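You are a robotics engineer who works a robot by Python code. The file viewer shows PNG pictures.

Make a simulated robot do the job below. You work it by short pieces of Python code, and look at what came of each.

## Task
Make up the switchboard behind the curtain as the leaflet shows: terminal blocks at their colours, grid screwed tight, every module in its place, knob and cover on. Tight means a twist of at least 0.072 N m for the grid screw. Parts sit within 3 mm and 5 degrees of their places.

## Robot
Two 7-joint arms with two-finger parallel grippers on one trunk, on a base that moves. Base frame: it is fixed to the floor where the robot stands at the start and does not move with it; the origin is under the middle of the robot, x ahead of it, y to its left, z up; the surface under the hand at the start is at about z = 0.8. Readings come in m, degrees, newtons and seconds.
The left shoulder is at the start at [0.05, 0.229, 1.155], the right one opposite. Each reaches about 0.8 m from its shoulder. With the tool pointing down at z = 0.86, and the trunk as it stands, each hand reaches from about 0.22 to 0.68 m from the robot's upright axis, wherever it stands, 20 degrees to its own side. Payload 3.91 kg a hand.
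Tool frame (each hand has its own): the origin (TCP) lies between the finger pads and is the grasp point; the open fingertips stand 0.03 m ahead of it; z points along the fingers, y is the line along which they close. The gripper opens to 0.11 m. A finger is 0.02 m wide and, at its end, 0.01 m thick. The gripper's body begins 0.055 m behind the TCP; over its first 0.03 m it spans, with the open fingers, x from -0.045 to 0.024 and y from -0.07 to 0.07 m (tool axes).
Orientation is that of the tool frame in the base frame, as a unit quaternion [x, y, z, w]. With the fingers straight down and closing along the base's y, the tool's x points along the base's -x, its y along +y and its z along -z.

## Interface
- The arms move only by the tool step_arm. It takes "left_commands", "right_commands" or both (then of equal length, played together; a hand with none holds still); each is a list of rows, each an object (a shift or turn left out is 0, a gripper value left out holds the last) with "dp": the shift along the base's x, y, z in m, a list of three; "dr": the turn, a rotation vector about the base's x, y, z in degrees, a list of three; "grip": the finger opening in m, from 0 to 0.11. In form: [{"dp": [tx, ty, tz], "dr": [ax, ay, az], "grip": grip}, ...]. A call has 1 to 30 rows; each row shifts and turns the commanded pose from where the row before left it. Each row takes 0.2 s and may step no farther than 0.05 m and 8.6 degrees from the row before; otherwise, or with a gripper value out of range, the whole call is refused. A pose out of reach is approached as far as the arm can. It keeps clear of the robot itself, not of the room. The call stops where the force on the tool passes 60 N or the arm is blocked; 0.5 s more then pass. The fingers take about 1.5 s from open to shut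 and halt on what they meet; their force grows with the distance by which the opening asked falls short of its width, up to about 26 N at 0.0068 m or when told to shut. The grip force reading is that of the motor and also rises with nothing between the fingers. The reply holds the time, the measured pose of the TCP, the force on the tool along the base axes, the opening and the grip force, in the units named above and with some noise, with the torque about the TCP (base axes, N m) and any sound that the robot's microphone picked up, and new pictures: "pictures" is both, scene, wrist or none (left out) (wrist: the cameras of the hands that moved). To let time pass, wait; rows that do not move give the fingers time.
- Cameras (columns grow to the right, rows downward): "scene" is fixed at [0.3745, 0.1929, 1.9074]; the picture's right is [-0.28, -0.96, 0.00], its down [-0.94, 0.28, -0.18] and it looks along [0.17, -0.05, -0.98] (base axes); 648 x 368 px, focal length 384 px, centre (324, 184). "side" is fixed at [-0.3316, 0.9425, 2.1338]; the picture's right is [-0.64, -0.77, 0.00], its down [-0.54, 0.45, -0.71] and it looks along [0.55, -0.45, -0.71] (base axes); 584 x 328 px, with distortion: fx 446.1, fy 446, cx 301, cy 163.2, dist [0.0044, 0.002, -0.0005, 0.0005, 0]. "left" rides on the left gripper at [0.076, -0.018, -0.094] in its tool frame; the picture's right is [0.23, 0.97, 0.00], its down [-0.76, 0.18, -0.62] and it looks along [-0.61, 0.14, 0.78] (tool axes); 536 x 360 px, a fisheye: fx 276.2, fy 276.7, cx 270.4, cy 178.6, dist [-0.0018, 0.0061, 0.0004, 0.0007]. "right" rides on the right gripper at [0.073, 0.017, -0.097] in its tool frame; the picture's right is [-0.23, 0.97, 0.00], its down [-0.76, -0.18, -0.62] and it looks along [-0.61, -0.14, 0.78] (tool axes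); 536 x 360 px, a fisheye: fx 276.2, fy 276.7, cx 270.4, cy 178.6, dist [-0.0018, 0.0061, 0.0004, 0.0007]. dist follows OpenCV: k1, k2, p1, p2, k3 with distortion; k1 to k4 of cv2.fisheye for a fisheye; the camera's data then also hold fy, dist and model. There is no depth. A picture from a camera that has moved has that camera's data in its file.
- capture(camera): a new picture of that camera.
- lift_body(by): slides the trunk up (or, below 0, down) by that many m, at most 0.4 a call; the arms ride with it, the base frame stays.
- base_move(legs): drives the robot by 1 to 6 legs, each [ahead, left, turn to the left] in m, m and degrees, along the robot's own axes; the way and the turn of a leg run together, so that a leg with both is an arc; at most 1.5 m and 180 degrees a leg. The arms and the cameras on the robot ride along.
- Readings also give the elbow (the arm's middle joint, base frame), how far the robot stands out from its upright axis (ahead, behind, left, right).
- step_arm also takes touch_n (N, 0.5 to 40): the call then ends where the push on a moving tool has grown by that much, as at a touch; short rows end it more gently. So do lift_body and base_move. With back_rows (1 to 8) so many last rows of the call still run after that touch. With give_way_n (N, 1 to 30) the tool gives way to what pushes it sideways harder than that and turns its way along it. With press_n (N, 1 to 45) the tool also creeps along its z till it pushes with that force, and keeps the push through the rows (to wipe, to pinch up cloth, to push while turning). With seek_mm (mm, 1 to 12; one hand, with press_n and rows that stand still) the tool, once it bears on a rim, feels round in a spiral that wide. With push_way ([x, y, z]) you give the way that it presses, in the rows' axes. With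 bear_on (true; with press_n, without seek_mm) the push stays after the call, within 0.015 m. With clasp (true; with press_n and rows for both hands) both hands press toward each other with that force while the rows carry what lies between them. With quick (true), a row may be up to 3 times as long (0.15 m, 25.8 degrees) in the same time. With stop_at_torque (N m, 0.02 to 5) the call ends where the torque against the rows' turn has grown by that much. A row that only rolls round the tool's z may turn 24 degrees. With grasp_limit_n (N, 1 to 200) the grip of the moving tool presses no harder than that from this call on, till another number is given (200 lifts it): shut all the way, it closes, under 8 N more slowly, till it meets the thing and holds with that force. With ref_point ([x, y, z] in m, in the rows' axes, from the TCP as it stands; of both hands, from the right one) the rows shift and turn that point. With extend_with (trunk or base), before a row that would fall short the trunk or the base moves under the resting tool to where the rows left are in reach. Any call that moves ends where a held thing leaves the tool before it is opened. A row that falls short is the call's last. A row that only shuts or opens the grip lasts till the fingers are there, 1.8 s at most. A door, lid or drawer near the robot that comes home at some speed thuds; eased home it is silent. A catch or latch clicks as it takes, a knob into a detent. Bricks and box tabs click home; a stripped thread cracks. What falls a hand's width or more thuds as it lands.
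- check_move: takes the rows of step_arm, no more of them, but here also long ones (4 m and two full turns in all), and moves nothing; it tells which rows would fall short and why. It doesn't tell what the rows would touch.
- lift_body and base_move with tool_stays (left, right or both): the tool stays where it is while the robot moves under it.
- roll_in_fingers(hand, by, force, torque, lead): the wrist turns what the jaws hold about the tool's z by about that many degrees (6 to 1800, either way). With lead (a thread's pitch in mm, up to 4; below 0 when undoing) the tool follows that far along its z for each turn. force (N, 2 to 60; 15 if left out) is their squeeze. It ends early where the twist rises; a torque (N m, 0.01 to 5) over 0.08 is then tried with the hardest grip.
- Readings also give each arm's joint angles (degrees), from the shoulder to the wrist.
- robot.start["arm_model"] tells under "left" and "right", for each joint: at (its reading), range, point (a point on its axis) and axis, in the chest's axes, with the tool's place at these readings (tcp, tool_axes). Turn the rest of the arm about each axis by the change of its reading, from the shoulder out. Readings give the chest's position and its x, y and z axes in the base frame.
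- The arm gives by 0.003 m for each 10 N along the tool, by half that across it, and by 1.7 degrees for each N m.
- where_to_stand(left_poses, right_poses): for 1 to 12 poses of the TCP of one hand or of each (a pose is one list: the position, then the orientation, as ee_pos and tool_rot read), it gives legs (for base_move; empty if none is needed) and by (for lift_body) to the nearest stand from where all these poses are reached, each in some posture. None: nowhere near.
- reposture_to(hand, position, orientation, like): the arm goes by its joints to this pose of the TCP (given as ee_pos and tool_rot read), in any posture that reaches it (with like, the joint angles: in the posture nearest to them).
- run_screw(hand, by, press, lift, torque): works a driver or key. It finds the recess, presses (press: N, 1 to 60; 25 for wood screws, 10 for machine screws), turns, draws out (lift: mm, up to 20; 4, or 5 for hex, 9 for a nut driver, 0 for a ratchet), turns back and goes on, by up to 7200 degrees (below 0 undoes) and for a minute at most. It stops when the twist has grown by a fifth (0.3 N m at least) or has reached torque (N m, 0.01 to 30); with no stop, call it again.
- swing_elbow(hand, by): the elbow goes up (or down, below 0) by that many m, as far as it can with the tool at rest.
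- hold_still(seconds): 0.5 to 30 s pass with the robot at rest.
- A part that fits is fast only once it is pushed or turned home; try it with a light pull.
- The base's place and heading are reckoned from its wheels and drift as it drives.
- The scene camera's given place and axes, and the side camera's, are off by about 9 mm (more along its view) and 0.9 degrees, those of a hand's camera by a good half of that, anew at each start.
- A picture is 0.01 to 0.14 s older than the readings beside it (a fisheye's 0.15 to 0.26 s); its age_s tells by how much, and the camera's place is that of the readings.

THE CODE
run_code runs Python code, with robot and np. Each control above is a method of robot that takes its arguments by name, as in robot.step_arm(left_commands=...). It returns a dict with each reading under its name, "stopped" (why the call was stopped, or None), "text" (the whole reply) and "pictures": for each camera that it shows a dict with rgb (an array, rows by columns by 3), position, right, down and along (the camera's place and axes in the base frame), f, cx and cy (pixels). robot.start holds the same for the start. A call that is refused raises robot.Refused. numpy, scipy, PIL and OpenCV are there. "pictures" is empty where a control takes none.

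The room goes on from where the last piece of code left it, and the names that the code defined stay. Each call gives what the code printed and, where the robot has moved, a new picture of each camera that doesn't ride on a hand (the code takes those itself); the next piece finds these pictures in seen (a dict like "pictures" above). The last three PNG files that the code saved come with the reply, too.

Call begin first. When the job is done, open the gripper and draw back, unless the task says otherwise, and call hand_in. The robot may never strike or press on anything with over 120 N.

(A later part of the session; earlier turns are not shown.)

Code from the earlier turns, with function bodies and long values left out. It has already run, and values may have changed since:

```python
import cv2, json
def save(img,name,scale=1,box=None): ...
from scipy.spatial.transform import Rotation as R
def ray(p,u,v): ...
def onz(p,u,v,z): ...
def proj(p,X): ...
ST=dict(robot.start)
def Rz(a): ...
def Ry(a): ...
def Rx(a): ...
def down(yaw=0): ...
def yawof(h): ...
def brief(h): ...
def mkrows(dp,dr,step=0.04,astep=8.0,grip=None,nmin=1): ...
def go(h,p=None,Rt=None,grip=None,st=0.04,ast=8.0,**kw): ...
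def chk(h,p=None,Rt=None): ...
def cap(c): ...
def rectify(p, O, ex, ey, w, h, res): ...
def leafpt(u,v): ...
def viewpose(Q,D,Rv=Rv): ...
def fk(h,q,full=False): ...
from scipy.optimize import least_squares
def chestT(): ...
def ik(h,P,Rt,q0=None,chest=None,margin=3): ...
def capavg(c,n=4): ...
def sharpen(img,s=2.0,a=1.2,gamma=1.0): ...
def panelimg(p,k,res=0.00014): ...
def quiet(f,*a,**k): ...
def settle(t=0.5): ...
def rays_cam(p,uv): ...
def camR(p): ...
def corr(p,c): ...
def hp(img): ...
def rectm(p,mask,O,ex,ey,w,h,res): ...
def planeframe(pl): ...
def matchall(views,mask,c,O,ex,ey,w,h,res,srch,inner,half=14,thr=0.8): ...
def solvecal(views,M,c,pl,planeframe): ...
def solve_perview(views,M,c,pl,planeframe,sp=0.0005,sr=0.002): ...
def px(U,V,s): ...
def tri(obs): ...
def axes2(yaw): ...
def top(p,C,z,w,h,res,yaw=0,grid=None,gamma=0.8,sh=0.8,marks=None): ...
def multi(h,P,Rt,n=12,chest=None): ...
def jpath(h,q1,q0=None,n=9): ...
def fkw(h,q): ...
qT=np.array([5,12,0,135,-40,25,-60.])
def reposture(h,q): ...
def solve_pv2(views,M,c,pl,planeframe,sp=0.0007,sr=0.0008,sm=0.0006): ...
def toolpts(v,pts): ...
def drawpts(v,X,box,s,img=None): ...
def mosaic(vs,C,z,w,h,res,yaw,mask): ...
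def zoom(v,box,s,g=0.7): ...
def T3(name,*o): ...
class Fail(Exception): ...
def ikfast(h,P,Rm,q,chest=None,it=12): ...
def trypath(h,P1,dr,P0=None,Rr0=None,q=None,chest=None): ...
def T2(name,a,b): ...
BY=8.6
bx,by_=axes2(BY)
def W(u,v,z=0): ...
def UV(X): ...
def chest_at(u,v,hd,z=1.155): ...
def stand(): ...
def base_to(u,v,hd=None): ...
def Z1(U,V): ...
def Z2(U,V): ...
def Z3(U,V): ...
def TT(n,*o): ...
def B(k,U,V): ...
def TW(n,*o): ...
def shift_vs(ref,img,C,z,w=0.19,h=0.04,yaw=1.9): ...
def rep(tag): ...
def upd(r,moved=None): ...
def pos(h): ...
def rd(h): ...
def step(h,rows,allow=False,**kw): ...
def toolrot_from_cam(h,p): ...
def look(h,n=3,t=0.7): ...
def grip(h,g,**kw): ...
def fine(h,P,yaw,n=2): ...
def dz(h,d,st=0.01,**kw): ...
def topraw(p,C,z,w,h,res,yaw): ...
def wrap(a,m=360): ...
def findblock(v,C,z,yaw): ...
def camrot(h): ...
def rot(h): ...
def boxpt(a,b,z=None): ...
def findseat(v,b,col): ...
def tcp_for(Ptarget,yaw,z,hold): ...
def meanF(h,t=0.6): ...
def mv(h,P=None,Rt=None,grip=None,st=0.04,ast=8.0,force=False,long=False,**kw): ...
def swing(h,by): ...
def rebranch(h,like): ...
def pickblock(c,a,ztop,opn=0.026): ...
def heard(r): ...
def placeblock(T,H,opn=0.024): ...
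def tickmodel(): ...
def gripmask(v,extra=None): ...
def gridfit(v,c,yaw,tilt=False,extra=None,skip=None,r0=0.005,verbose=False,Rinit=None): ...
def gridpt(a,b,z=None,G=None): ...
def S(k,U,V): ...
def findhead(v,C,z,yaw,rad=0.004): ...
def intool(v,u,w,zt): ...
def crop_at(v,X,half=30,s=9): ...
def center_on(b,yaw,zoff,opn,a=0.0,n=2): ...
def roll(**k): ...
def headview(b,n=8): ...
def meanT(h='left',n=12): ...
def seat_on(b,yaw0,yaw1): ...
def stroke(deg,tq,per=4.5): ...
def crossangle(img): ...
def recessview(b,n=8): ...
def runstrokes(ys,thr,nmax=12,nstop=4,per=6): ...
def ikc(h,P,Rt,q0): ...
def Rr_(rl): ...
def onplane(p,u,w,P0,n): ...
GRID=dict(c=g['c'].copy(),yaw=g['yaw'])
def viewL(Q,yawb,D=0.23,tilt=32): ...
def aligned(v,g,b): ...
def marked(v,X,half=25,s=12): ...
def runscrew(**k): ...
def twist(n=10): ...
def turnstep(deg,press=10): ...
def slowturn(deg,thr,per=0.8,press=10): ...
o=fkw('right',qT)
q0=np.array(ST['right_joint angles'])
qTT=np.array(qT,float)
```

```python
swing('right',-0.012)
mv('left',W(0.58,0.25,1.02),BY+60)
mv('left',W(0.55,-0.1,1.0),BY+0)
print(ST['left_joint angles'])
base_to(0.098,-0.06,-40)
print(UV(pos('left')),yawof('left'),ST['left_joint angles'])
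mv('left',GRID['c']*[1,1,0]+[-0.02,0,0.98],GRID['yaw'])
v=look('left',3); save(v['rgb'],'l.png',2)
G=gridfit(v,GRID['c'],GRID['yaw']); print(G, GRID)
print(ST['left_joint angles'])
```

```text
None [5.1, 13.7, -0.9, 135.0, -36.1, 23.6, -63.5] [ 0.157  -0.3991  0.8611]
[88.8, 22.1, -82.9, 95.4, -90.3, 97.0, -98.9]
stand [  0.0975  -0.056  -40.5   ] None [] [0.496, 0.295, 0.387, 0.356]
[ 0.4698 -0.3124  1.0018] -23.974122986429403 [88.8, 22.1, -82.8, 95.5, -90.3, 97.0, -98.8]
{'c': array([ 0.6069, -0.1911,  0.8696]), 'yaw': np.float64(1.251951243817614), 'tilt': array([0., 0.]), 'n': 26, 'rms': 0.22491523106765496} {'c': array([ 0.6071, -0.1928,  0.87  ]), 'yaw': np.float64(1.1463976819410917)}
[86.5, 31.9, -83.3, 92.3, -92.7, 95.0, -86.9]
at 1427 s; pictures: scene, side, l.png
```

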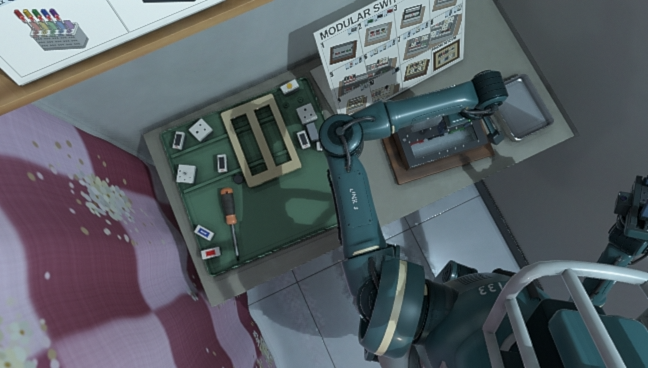

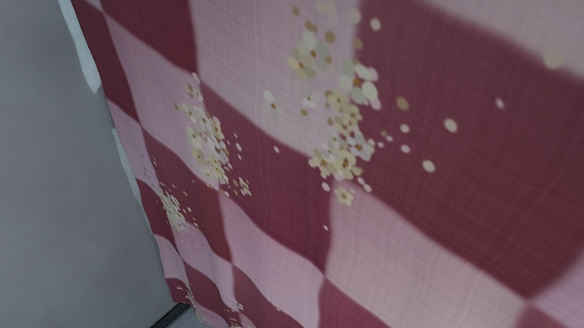

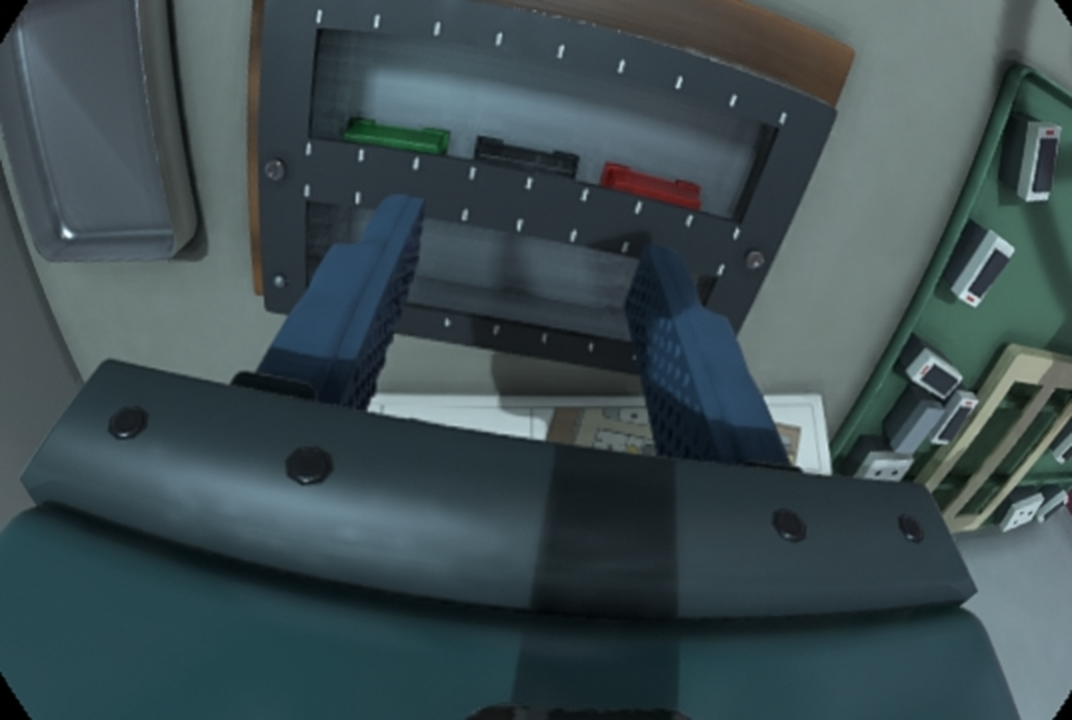

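```python
GRID=dict(c=G['c'].copy(),yaw=G['yaw']); GRID['c'][2]=0.870
mv('left',W(0.55,-0.05,0.99),BY+90)
mv('left',W(0.56,0.03,0.93),BY+90)
v1=look('left',3); save(v1['rgb'],'l.png',2)
print(ST['left_joint angles'],UV(ST['left_elbow']))
im=top(v1,W(0.58,0.01,0),0.834,0.24,0.26,0.0003,BY,grid=0.02); save(im,'t.png')
```

```text
[73.1, 92.9, -82.3, 132.2, -95.5, 82.7, -10.0] [0.4905 0.3171 1.1589]
at 1432 s; pictures: scene, side, l.png, t.png
```

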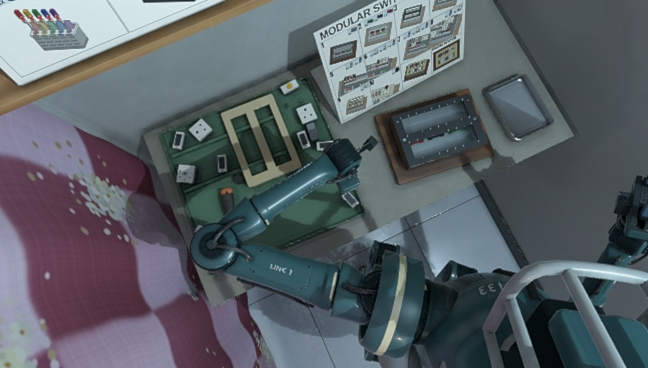

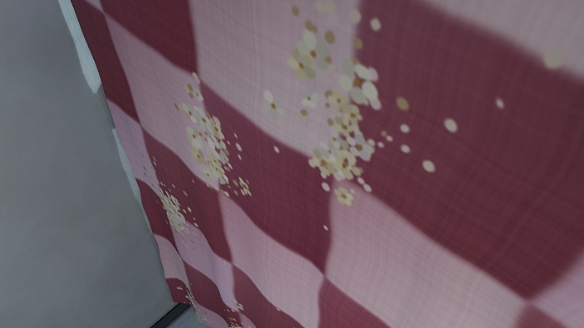

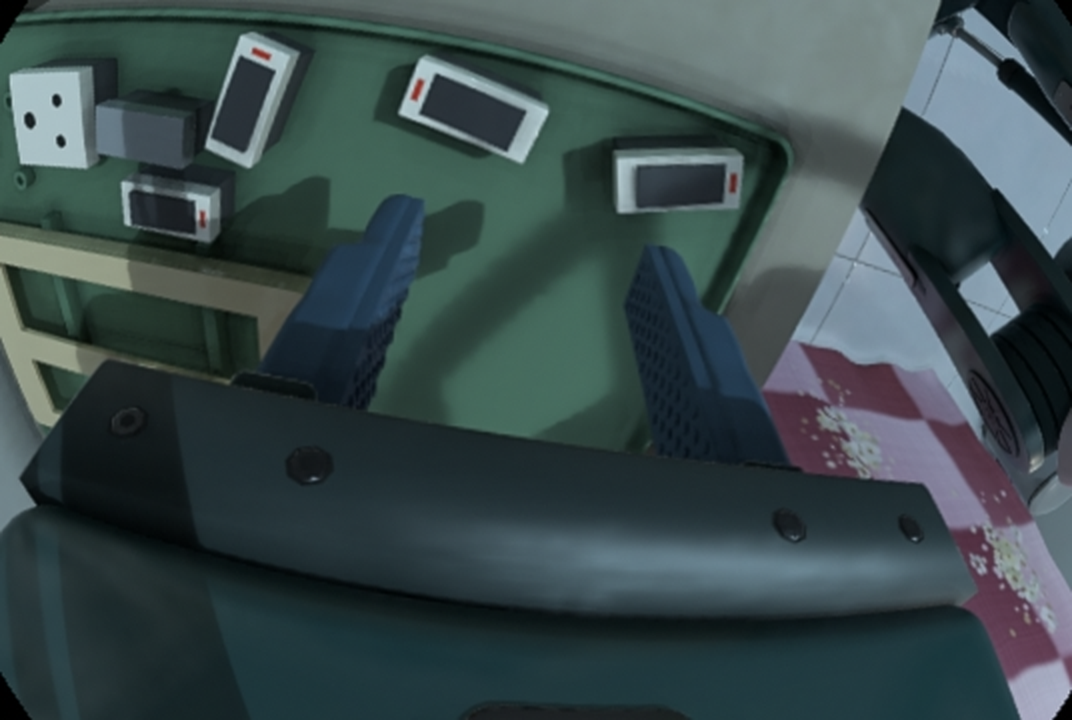

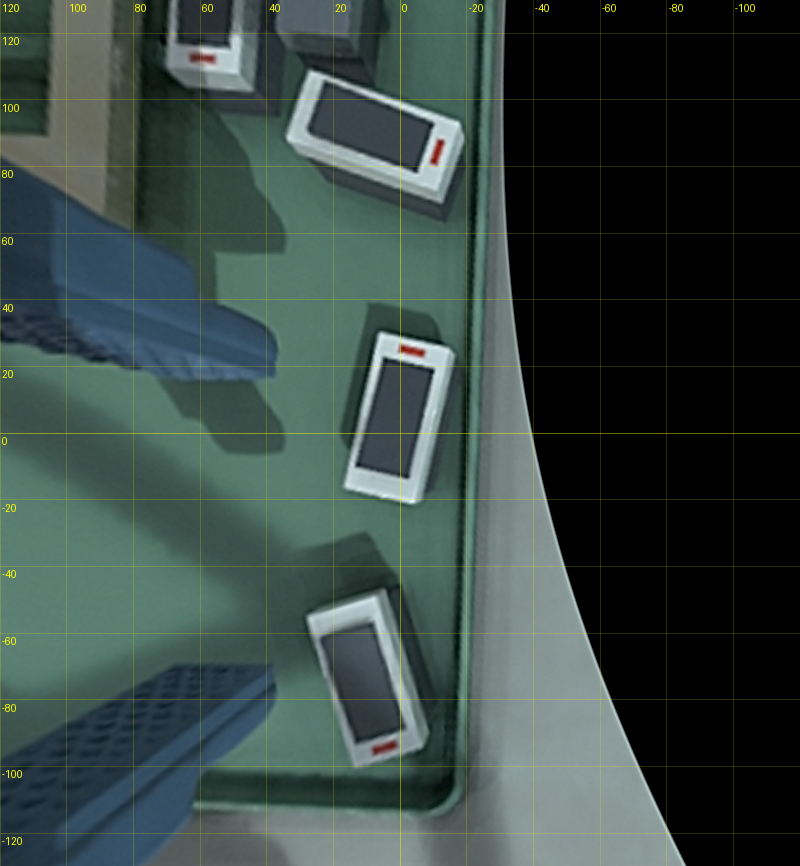

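```python
from scipy.ndimage import map_coordinates, gaussian_filter1d
def modedges(cam,C,Rm,L,Wd,h,n=10):
    # C top centre, Rm rotation (x = long/mark direction, z up); returns list of (points, outward dirs)
    out=[]
    for ax,sg in((0,1),(0,-1),(1,1),(1,-1)):
        half=(L/2,Wd/2); nrm=np.zeros(3); nrm[ax]=sg; t=np.zeros(3); t[1-ax]=1
        k=n if half[1-ax]>0.015 else max(4,n//2)
        P=nrm*half[ax]+np.linspace(-.75,.75,k)[:,None]*t*half[1-ax]
        sees=np.dot(cam-(C+Rm.apply(nrm*half[ax])),Rm.apply(nrm))>0
        if sees: P=P+[0,0,-h]
        out.append((C+Rm.apply(P),Rm.apply(t),Rm.apply(nrm),bool(sees),(ax,sg)))
    return out
def edgeobs(v,P,t,nrm,rng,mask=None,sign=-1,chan=None,thr=0.03):
    g=v.setdefault('_g',np.sqrt(v['rgb'].min(2).astype(np.float32)/255)**2) if chan is None else chan
    uv=proj(v,P); ut=proj(v,P+t*0.001)-uv; un=proj(v,P+nrm*0.001)-uv
    ut/=np.linalg.norm(ut,axis=1)[:,None]; N=np.c_[-ut[:,1],ut[:,0]]; N*=np.sign((N*un).sum(1))[:,None]
    s=np.arange(-rng-1.5,rng+1.51,0.1); res=[]
    for i in range(len(P)):
        u,w=uv[i]
        if not(6<u<530 and 6<w<354): continue
        if mask is not None and mask[int(w)-2:int(w)+3,int(u)-2:int(u)+3].min()==0: continue
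        pr=np.mean([map_coordinates(g,[w+s*N[i,1]+o*ut[i,1],u+s*N[i,0]+o*ut[i,0]],order=1) for o in(-1,0,1)],0)
        d=gaussian_filter1d(pr,5,order=1)*10; d=np.abs(d) if sign==0 else d*sign
        d[:15]=0; d[-15:]=0; j=d.argmax()
        if d[j]<thr or j<=15 or j>=len(s)-16: continue
        res.append((i,uv[i]+s[j]*N[i],N[i],d[j]))
    return res
def modfit(vs,C,ang,L=0.048,Wd=0.0222,h=0.010,free='xya',rngs=(6,3,2),usemask=True,sign=-1,thr=0.03,skip=()):
    if isinstance(vs,dict): vs=[vs]
    par=dict(x=C[0],y=C[1],z=C[2],a=np.radians(ang),L=L,W=Wd,h=h,p=0.,q=0.)
    masks=[gripmask(v) if usemask else None for v in vs]
    def model(pp,v): return modedges(v['position'],np.array([pp['x'],pp['y'],pp['z']]),Rz(np.degrees(pp['a']))*R.from_rotvec([pp['p'],pp['q'],0]),pp['L'],pp['W'],pp['h'])
    for rng in rngs:
        obs=[]
        for k,v in enumerate(vs):
            for e,(P,t,nrm,sees,id_) in enumerate(model(par,v)):
                if id_ in skip: continue
                o=edgeobs(v,P,t,nrm,rng,masks[k],sign,thr=thr)
                if o: obs.append((k,e,[a[0] for a in o],np.array([a[1] for a in o]),np.array([a[2] for a in o])))
        def f(x):
            pp=dict(par); pp.update(zip(free,x)); ms=[model(pp,v) for v in vs]
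            return np.concatenate([((proj(vs[k],ms[k][e][0][ii])-uv)*N).sum(1) for k,e,ii,uv,N in obs]+[(np.array(x)-x0)*[1 if c in 'apq' else 30 for c in free]])
        x0=np.array([par[c] for c in free]); s=least_squares(f,x0,loss='cauchy',f_scale=0.4,x_scale=[0.03 if c in 'apq' else 0.001 for c in free]); par.update(zip(free,s.x))
    e_=s.fun[:-len(free)]
    return dict(c=np.array([par['x'],par['y'],par['z']]),ang=float(np.degrees(par['a'])),L=par['L'],W=par['W'],h=par['h'],tilt=np.degrees([par['p'],par['q']]),n=[len(o[2]) for o in obs],rms=float(np.sqrt(np.median(e_**2))),inl=float((np.abs(e_)<0.8).mean()))
def drawmod(v,M,s=4,pad=40):
    Rm=Rz(M['ang'])*R.from_rotvec(np.r_[np.radians(M.get('tilt',[0,0])),0]); L,Wd,h=M['L']/2,M['W']/2,M['h']
    cs=np.array([[L,Wd,0],[L,-Wd,0],[-L,-Wd,0],[-L,Wd,0]]); T=proj(v,M['c']+Rm.apply(cs)); B=proj(v,M['c']+Rm.apply(cs-[0,0,h]))
    lo=np.maximum(np.vstack([T,B]).min(0)-pad,0).astype(int); hi=np.minimum(np.vstack([T,B]).max(0)+pad,[536,360]).astype(int)
    im=cv2.resize(v['rgb'][lo[1]:hi[1],lo[0]:hi[0]],None,fx=s,fy=s,interpolation=cv2.INTER_CUBIC); im=np.ascontiguousarray(im.astype(np.uint8))
    f=lambda p: tuple(int(x) for x in np.round((p-lo+.5)*s-.5))
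    for p in T: cv2.circle(im,f(p),2,(255,255,0),-1)
    for p in B: cv2.circle(im,f(p),2,(0,255,255),-1)
    cv2.circle(im,f(proj(v,M['c']+Rm.apply([L*0.85,0,0]))),3,(255,0,255),1)
    return im
def hcat(ims):
    H=max(i.shape[0] for i in ims); return np.hstack([np.pad(i,((0,H-i.shape[0]),(0,6),(0,0))) for i in ims])
def pm(M): print('UV',UV(M['c']).round(4),'ang(bench) %.1f'%wrap(M['ang']-BY),'LWh',np.round([M['L']*1e3,M['W']*1e3,M['h']*1e3],1),M['n'],'rms %.2f inl %.2f'%(M['rms'],M['inl']))
M5=modfit(v1,W(0.585,0.0105,0.834),BY-12); pm(M5)
mv('left',M5['c']*[1,1,0]+[0,0,0.90],M5['ang']+90,grip=0.07); v2=look('left',3)
mv('left',M5['c']*[1,1,0]+[0,0,0.90]+0.02*by_,M5['ang']+150); v3=look('left',3)
mv('left',M5['c']*[1,1,0]+[0,0,0.885],M5['ang']+90); v4=look('left',3)
MM=modfit([v1,v2,v3,v4],M5['c'],M5['ang'],free='xyzaLWh'); pm(MM)
save(hcat([drawmod(v,MM,3,20) for v in(v1,v2,v3,v4)]),'m.png'); save(v4['rgb'],'l.png',2)
```

```text
UV [0.5845 0.011  0.834 ] ang(bench) -13.0 LWh [48.  22.2 10. ] [5, 5, 10, 10] rms 0.21 inl 1.00
UV [0.5846 0.0113 0.8341] ang(bench) -13.2 LWh [48.1 18.6 20.5] [5, 5, 10, 10, 5, 5, 10, 10, 5, 8, 5, 5, 10, 10] rms 0.17 inl 0.85
at 1439 s; pictures: scene, side, m.png, l.png
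```

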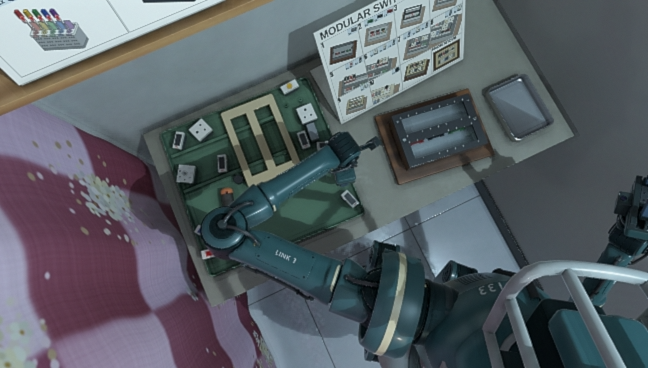

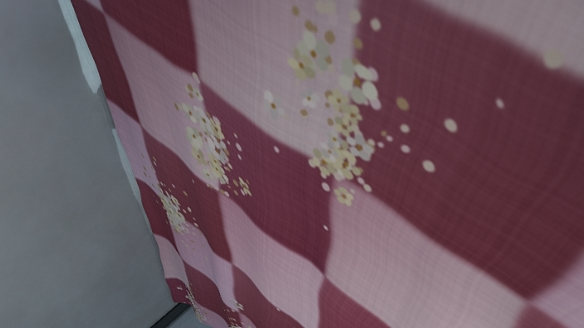

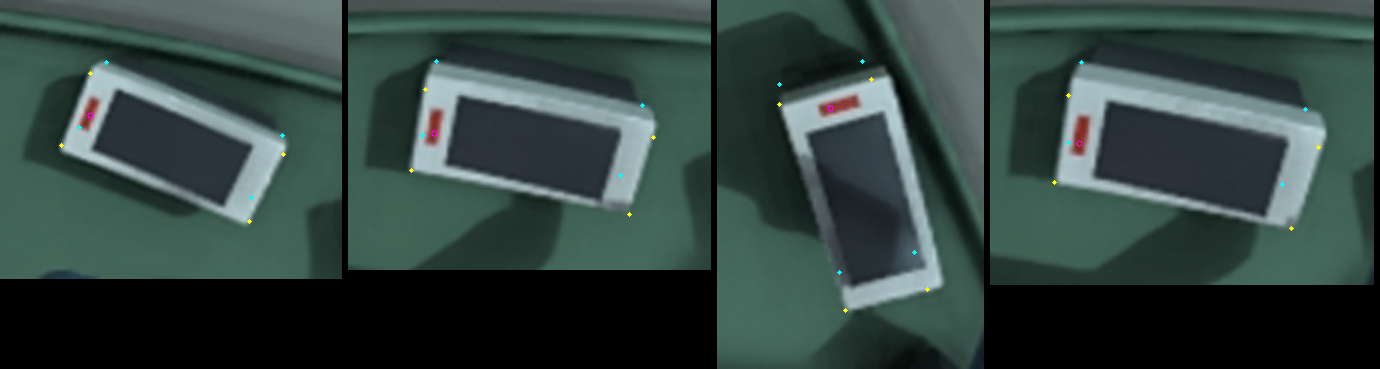

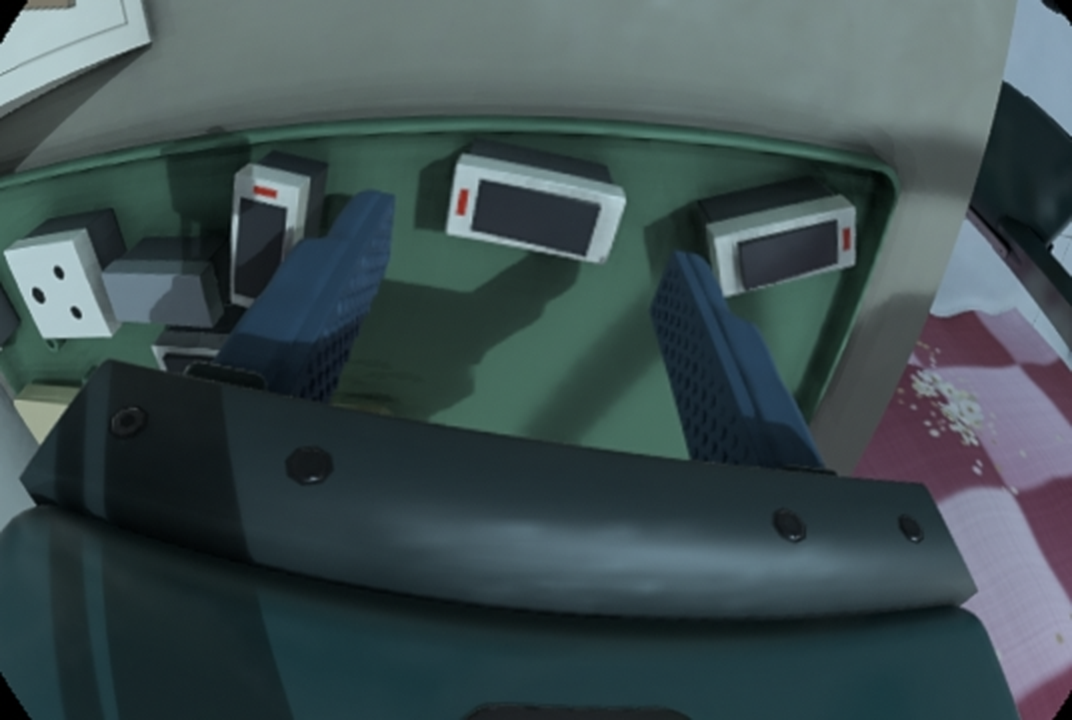

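```python
for vs in ([v1,v2,v4],[v2,v4],[v1,v2,v3,v4]):
    for fr in ('xyzaLh','xyaLh','xyzaL'):
        MM=modfit(vs,M5['c'],M5['ang'],free=fr,h=0.008); print(fr,end=' ');pm(MM)
MM=modfit([v1,v2,v4],M5['c'],M5['ang'],free='xyzaLh')
save(hcat([drawmod(v,MM,6,20) for v in(v3,v4)]),'m.png')
```

```text
xyzaLh UV [0.5846 0.013  0.8269] ang(bench) -13.1 LWh [50.1 22.2 12.7] [5, 5, 10, 10, 5, 5, 10, 10, 5, 4, 10, 10] rms 0.11 inl 0.92
xyaLh UV [0.5842 0.0096 0.834 ] ang(bench) -13.3 LWh [48.  22.2  9.3] [5, 5, 10, 1, 5, 5, 10, 10, 5, 5, 10, 10] rms 0.19 inl 0.80
xyzaL UV [0.5845 0.0116 0.8298] ang(bench) -13.2 LWh [49.2 22.2  8. ] [5, 5, 10, 10, 5, 5, 10, 10, 5, 5, 10, 10] rms 0.31 inl 0.69
xyzaLh UV [0.5843 0.0115 0.8299] ang(bench) -13.2 LWh [49.2 22.2 11.2] [5, 5, 10, 10, 5, 5, 10, 10] rms 0.19 inl 0.92
xyaLh UV [0.5842 0.0095 0.834 ] ang(bench) -13.3 LWh [48.  22.2  9.2] [5, 5, 10, 10, 5, 5, 10, 10] rms 0.20 inl 0.92
xyzaL UV [0.5841 0.0086 0.8358] ang(bench) -13.3 LWh [47.4 22.2  8. ] [5, 5, 10, 10, 5, 5, 10, 10] rms 0.21 inl 0.92
xyzaLh UV [0.5841 0.0095 0.8343] ang(bench) -13.1 LWh [48.  22.2  0.1] [5, 5, 10, 10, 5, 5, 10, 10, 5, 5, 8, 10, 5, 5, 10, 10] rms 0.21 inl 0.86
xyaLh UV [0.5842 0.0096 0.834 ] ang(bench) -13.3 LWh [48.2 22.2  9.3] [5, 5, 10, 1, 5, 5, 10, 10, 5, 5, 8, 10, 5, 5, 10, 10] rms 0.21 inl 0.85
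xyzaL UV [0.5841 0.0095 0.8341] ang(bench) -13.2 LWh [48.1 22.2  8. ] [5, 5, 10, 10, 5, 5, 10, 10, 5, 8, 10, 5, 5, 10, 10] rms 0.22 inl 0.73
at 1439 s; pictures: m.png
```

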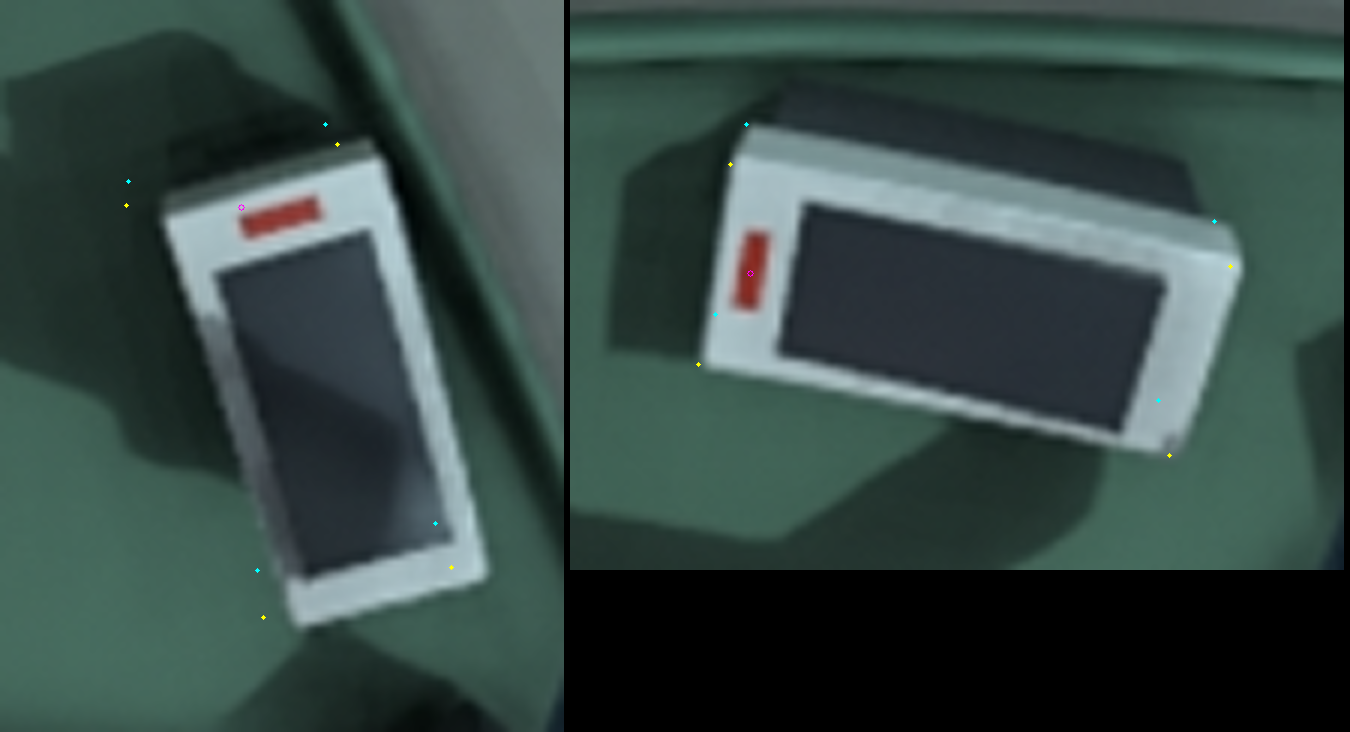

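```python
ZT=0.834; FH=0.0093; DEPTH=0.0075
def hoverfit(M,yaw,g=0.058,z=0.875,Wd=0.0222,show=True,**kw):
    mv('left',[M['c'][0],M['c'][1],z],yaw,grip=g,st=0.02); fine('left',[M['c'][0],M['c'][1],z],yaw)
    v=look('left',3); M2=modfit(v,[M['c'][0],M['c'][1],ZT],M['ang'],Wd=Wd,h=FH,**kw); pm(M2)
    print('offset in tool mm',(v['rot'].inv().apply(M2['c']-v['tcp'])*1000).round(1),'yaw',round(wrap(yawof('left')-M2['ang']),1),'q',ST['left_joint angles'])
    if show: save(drawmod(v,M2,4,70),'m.png')
    return v,M2
M5=modfit([v2,v4],M5['c'],M5['ang'],h=FH); pm(M5)
v,M=hoverfit(M5,M5['ang']+90)
```

```text
UV [0.5842 0.0096 0.834 ] ang(bench) -13.4 LWh [48.  22.2  9.3] [5, 5, 10, 10, 5, 5, 10, 10] rms 0.19 inl 0.92
UV [0.5838 0.0099 0.834 ] ang(bench) -13.1 LWh [48.  22.2  9.3] [5, 3, 8, 10] rms 0.11 inl 0.96
offset in tool mm [-0.3  0.7 41.3] yaw 89.7 q [62.7, 85.6, -81.0, 123.7, -102.2, 76.0, -23.4]
at 1441 s; pictures: scene, side, m.png
```

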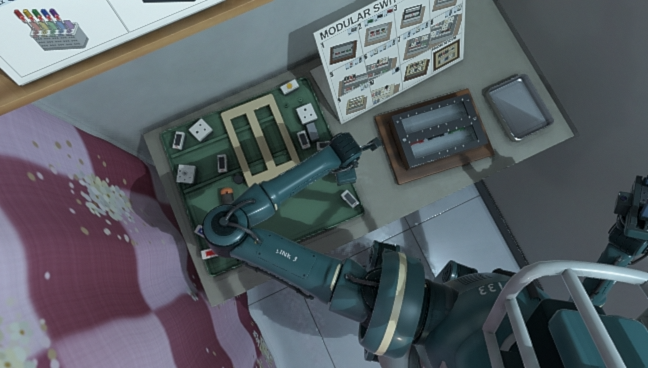

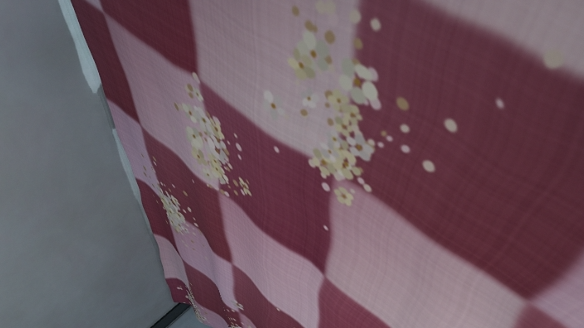

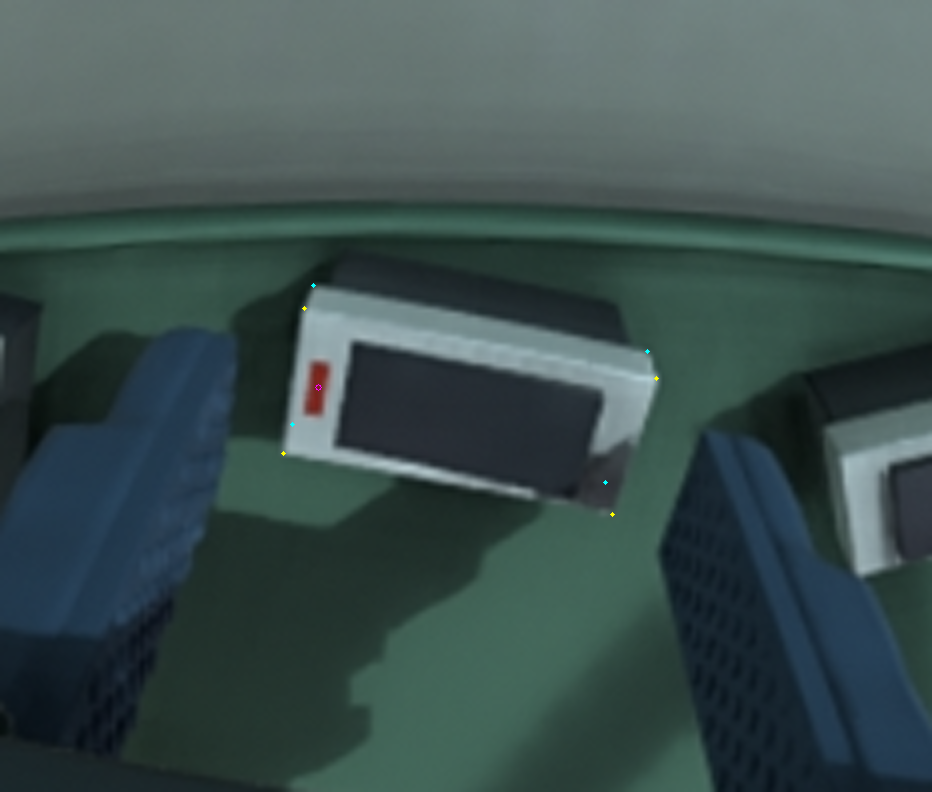

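```python
def takeit(M,yaw,lift=0.03,depth=None,zt=None):
    depth=DEPTH if depth is None else depth; zt=ZT if zt is None else zt
    P=np.array([M['c'][0],M['c'][1],zt+0.030-depth])
    mv('left',P,yaw,st=0.005,touch_n=3)
    zg=pos('left')[2]; print('zg',round(zg,4),'read',round(rd('left')[2],4))
    grip('left',0); print('gap',ST['left_finger_gap'],ST['left_gripper_force'],ST['left_contact_force'])
    dz('left',lift,st=0.008)
    return zg-zt
def inhand(zt,Wd=0.0222,rel=-90,v=None,free='xya',show=True,c0=(0,0),**kw):
    v=look('left',3) if v is None else v
    # fit in a frame fixed to the tool (tool level): x forward, z up
    B=v['rot']*down(0).inv(); q=dict(v); q.pop('_g',None)
    q['position']=B.inv().apply(v['position']-v['tcp'])
    for k in('right','down','along'): q[k]=B.inv().apply(v[k])
    M=modfit(q,[c0[0],c0[1],-zt],rel,Wd=Wd,h=FH,free=free,usemask=False,**kw)
    print('in hand: fwd %.2f left %.2f z %.2f  ang %.1f'%(*(M['c']*1000),M['ang']),np.round([M['L']*1e3,M['W']*1e3,M['h']*1e3],1),M['n'],'rms %.2f inl %.2f'%(M['rms'],M['inl']))
    if show: save(drawmod(q,M,4,50),'h.png')
    return M,v
zt=takeit(M,M['ang']+90)
H,vh=inhand(zt)
H2,_=inhand(zt,v=vh,free='xyaz',show=False)
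H2,_=inhand(zt,v=vh,free='xyaL',show=False)
save(vh['rgb'],'l.png',2)
```

```text
zg 0.8562 read 0.8554
gap 0.0469 25.8 [0.6, 0.1, -0.4]
in hand: fwd -0.13 left 0.05 z -22.17  ang -89.9 [48.  22.2  9.3] [5, 2, 7, 10] rms 0.10 inl 1.00
in hand: fwd -0.10 left 0.07 z -22.22  ang -89.9 [48.  22.2  9.3] [5, 2, 7, 10] rms 0.09 inl 1.00
in hand: fwd -0.13 left 0.04 z -22.17  ang -89.9 [47.9 22.2  9.3] [5, 2, 7, 10] rms 0.09 inl 1.00
at 1445 s; pictures: scene, side, h.png, l.png
```

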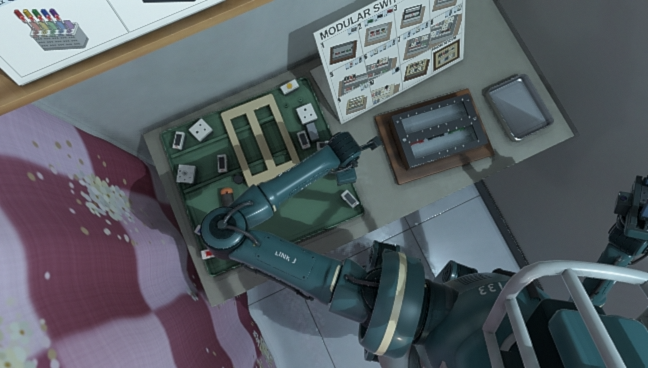

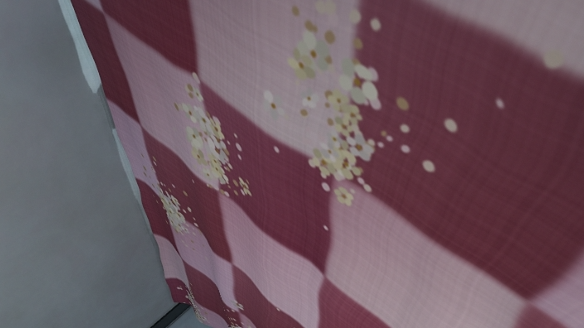

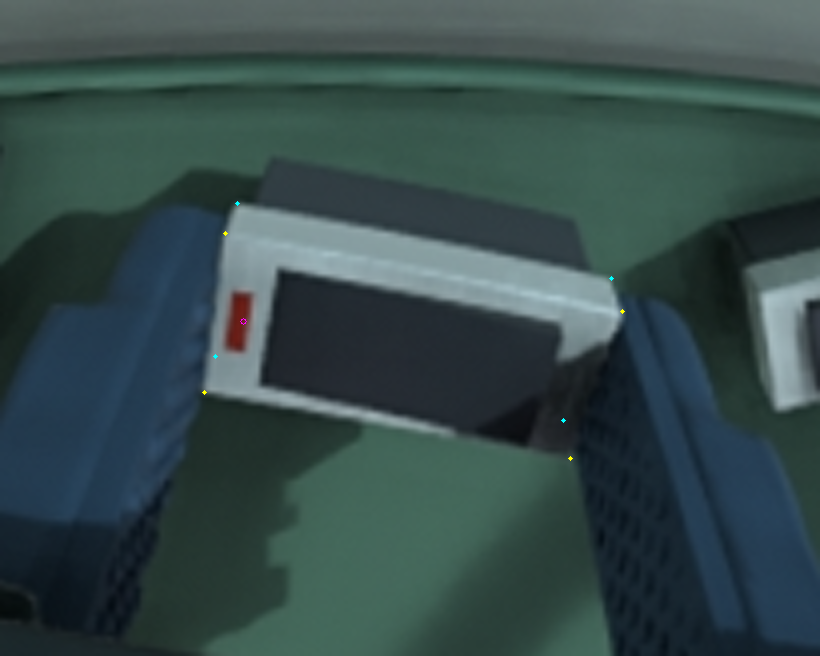

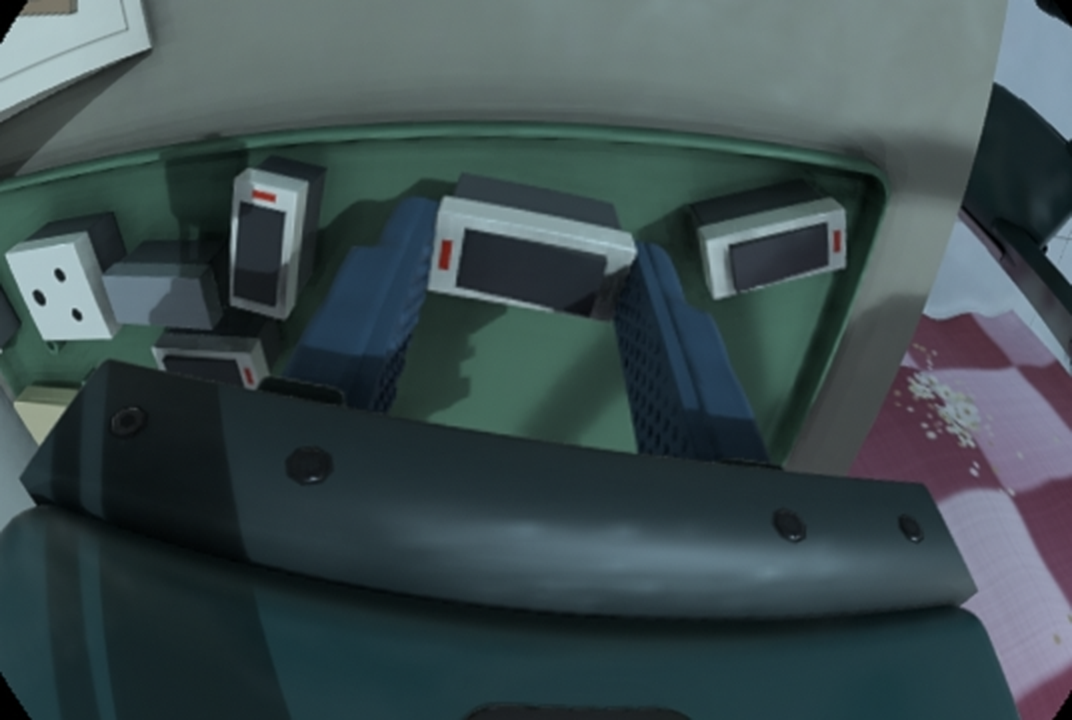

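```python
def slot(row,i): return gridpt(0.036*row,0.09-(i-0.5)*0.0225)
def heldpts(H,v=None,bot=0.031):
    B=rot('left')*down(0).inv(); L,Wd=H['L']/2+0.001,H['W']/2+0.001
    cs=np.array([[sx*L,sy*Wd,z] for sx in(1,-1) for sy in(1,-1) for z in(0.004,-bot)])
    return pos('left')+B.apply(H['c']+Rz(H['ang']).apply(cs))
def aimtcp(H,T,yaw,z):
    o=Rz(yaw).apply(H['c']); return np.array([T[0]-o[0],T[1]-o[1],z])
mv('left',[*pos('left')[:2],0.965],None)
yaw=GRID['yaw']-H['ang']
T=slot(1,1); print(T)
mv('left',aimtcp(H,T,yaw,0.965),yaw)
mv('left',aimtcp(H,T,yaw,0.935),yaw,st=0.015,touch_n=3)
v=look('left',3); save(v['rgb'],'l.png',2); print(ST['left_joint angles'])
```

```text
[ 0.6412 -0.1116  0.87  ]
[76.9, 45.4, -78.0, 95.0, -98.9, 93.4, -8.5]
at 1450 s; pictures: scene, side, l.png
```

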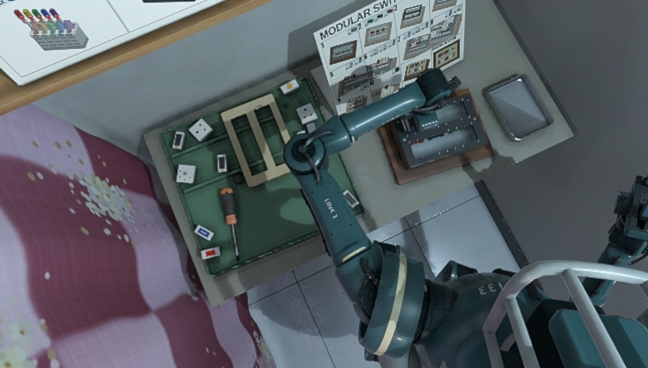

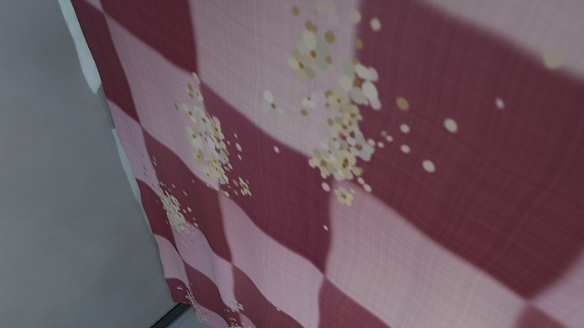

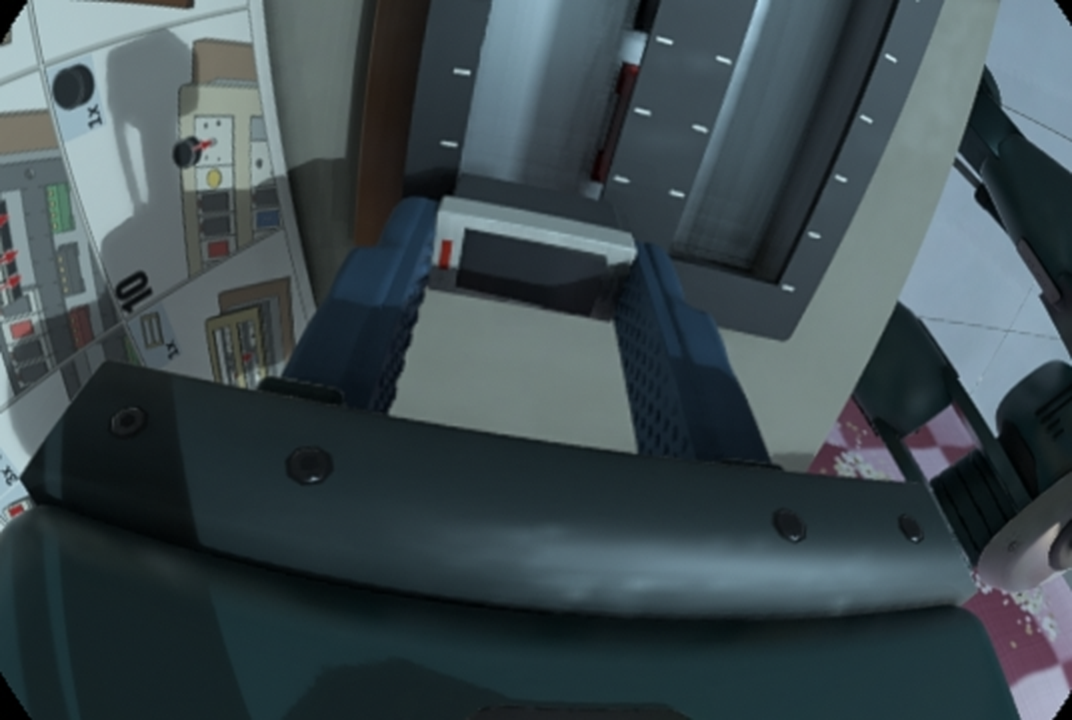

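```python
def regrid(H,v=None,upd_=True,**kw):
    v=look('left',3) if v is None else v
    G=gridfit(v,GRID['c'],GRID['yaw'],extra=heldpts(H) if H is not None else None,r0=0.004,**kw)
    print('grid',G['c'].round(4),'yaw %.2f n %d rms %.2f'%(G['yaw'],G['n'],G['rms']))
    return G,v
def miss(H,G,v,row,i):
    B=v['rot']*down(0).inv(); T=gridpt(0.036*row,0.09-(i-0.5)*0.0225,G=G)
    bot=v['tcp']+B.apply(H['c']+[0,0,-0.031]); topc=v['tcp']+B.apply(H['c'])
    d=Rz(-G['yaw']).apply(bot-T); ang=wrap(np.degrees(np.arctan2(*B.apply(Rz(H['ang']).apply([1,0,0]))[[1,0]]))-G['yaw'])
    tz=Rz(-G['yaw']).apply(B.apply([0,0,1]))
    print('module bottom - slot: a %.2f b %.2f z %.2f mm, ang %.2f, lean a %.2f b %.2f'%(*(d*1000),ang,np.degrees(tz[0]),np.degrees(tz[1])))
    return T-bot,ang
G,v=regrid(H,v,verbose=True); e,ang=miss(H,G,v,1,1)
Hn,_=inhand(zt,v=v)
```

```text
{-0.063: -62.96, -0.0093: -9.3, 0.0093: 9.35, 0.063: 62.83}
grid [ 0.6074 -0.1923  0.8688] yaw 1.22 n 13 rms 0.15
module bottom - slot: a -1.26 b 2.44 z 12.79 mm, ang 0.18, lean a 0.06 b -0.06
in hand: fwd -0.14 left 0.06 z -22.17  ang -90.0 [48.  22.2  9.3] [4, 1, 10] rms 0.09 inl 1.00
at 1450 s; pictures: h.png
```

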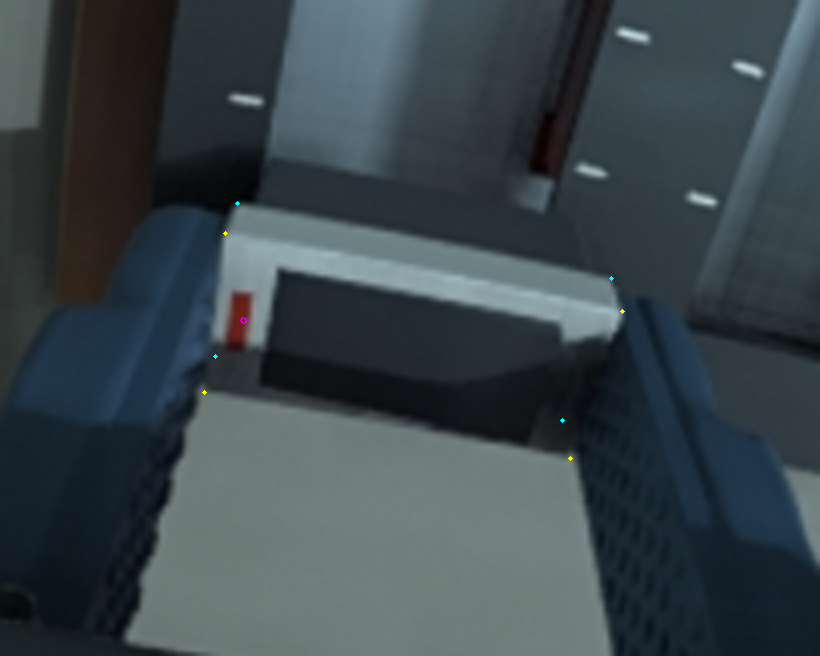

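```python
print(pos('left'),rd('left'),aimtcp(H,T,yaw,0.935))
def nudge(e,ang,dzv=0.0,**kw):
    return step('left',mkrows([e[0],e[1],dzv],[0,0,-ang if abs(ang)>0.3 else 0],0.005,3),**kw)
nudge(e,ang,e[2]+0.003,touch_n=3)
G,v=regrid(H); e,ang=miss(H,G,v,1,1)
save(zoom(v,(150,30,400,190),4) if False else v['rgb'][20:190,150:400],'l.png',4)
```

```text
[ 0.6405 -0.1104  0.9348] [ 0.6401 -0.1099  0.9347] [ 0.6412 -0.1115  0.935 ]
grid [ 0.6073 -0.1919  0.8684] yaw 1.15 n 11 rms 0.14
module bottom - slot: a 0.33 b -0.47 z 3.66 mm, ang 0.20, lean a 0.06 b 0.01
at 1452 s; pictures: scene, side, l.png
```

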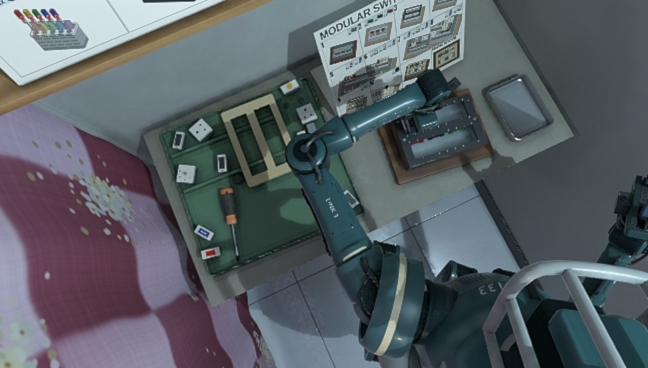

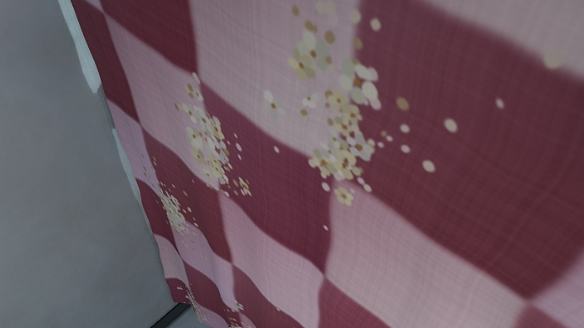

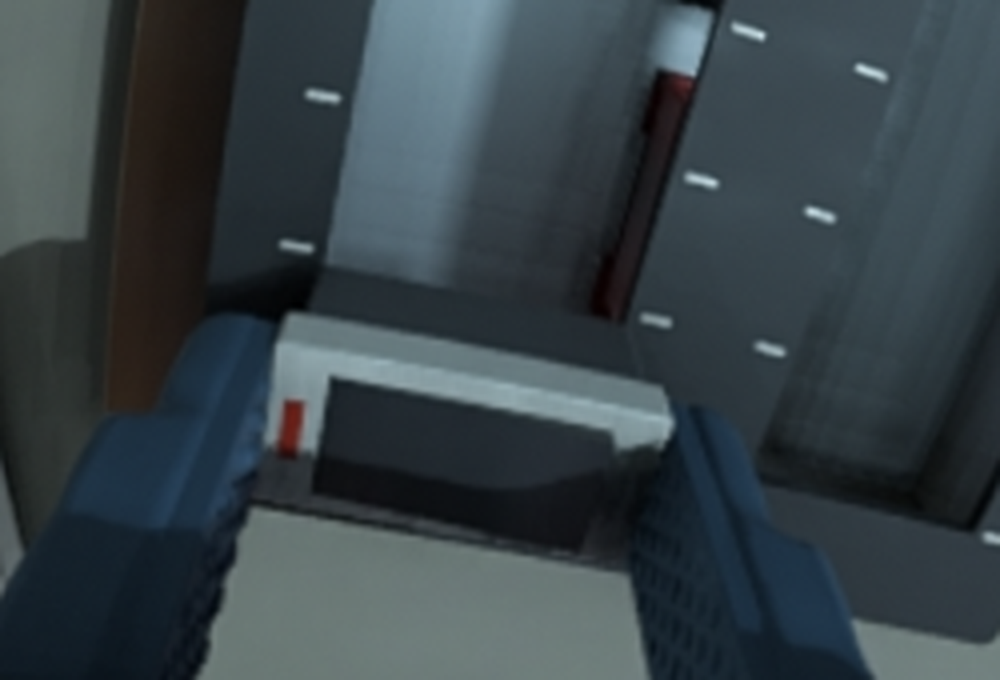

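```python
z0=pos('left')[2]; zb=-e[2]
r=step('left',mkrows([-0.0002,0.0002,-0.027],[0,0,0],0.003),touch_n=3,allow=True)
print('bottom rel grid top mm',round((zb+pos('left')[2]-z0)*1000,1),ST['left_contact_force'],heard(r))
v=look('left',3); save(v['rgb'][20:190,150:400],'l.png',4)
G2,_=regrid(H,v); miss(H,G2,v,1,1); Hn,_=inhand(zt,v=v,show=False)
```

```text
>> stopped in row 6 (left hand): the force on the tool changed by as much as was asked; the commanded pose now lies on the row's line, as far along as the tool got
bottom rel grid top mm -8.1 [-0.6, -0.5, -0.9] []
grid [ 0.6079 -0.1925  0.8688] yaw 1.25 n 12 rms 0.19
module bottom - slot: a 0.52 b 0.41 z -8.32 mm, ang 0.17, lean a 0.07 b -0.11
in hand: fwd -0.12 left 0.07 z -22.17  ang -89.9 [48.  22.2  9.3] [4, 1, 8, 10] rms 0.10 inl 1.00
at 1454 s; pictures: scene, side, l.png
```

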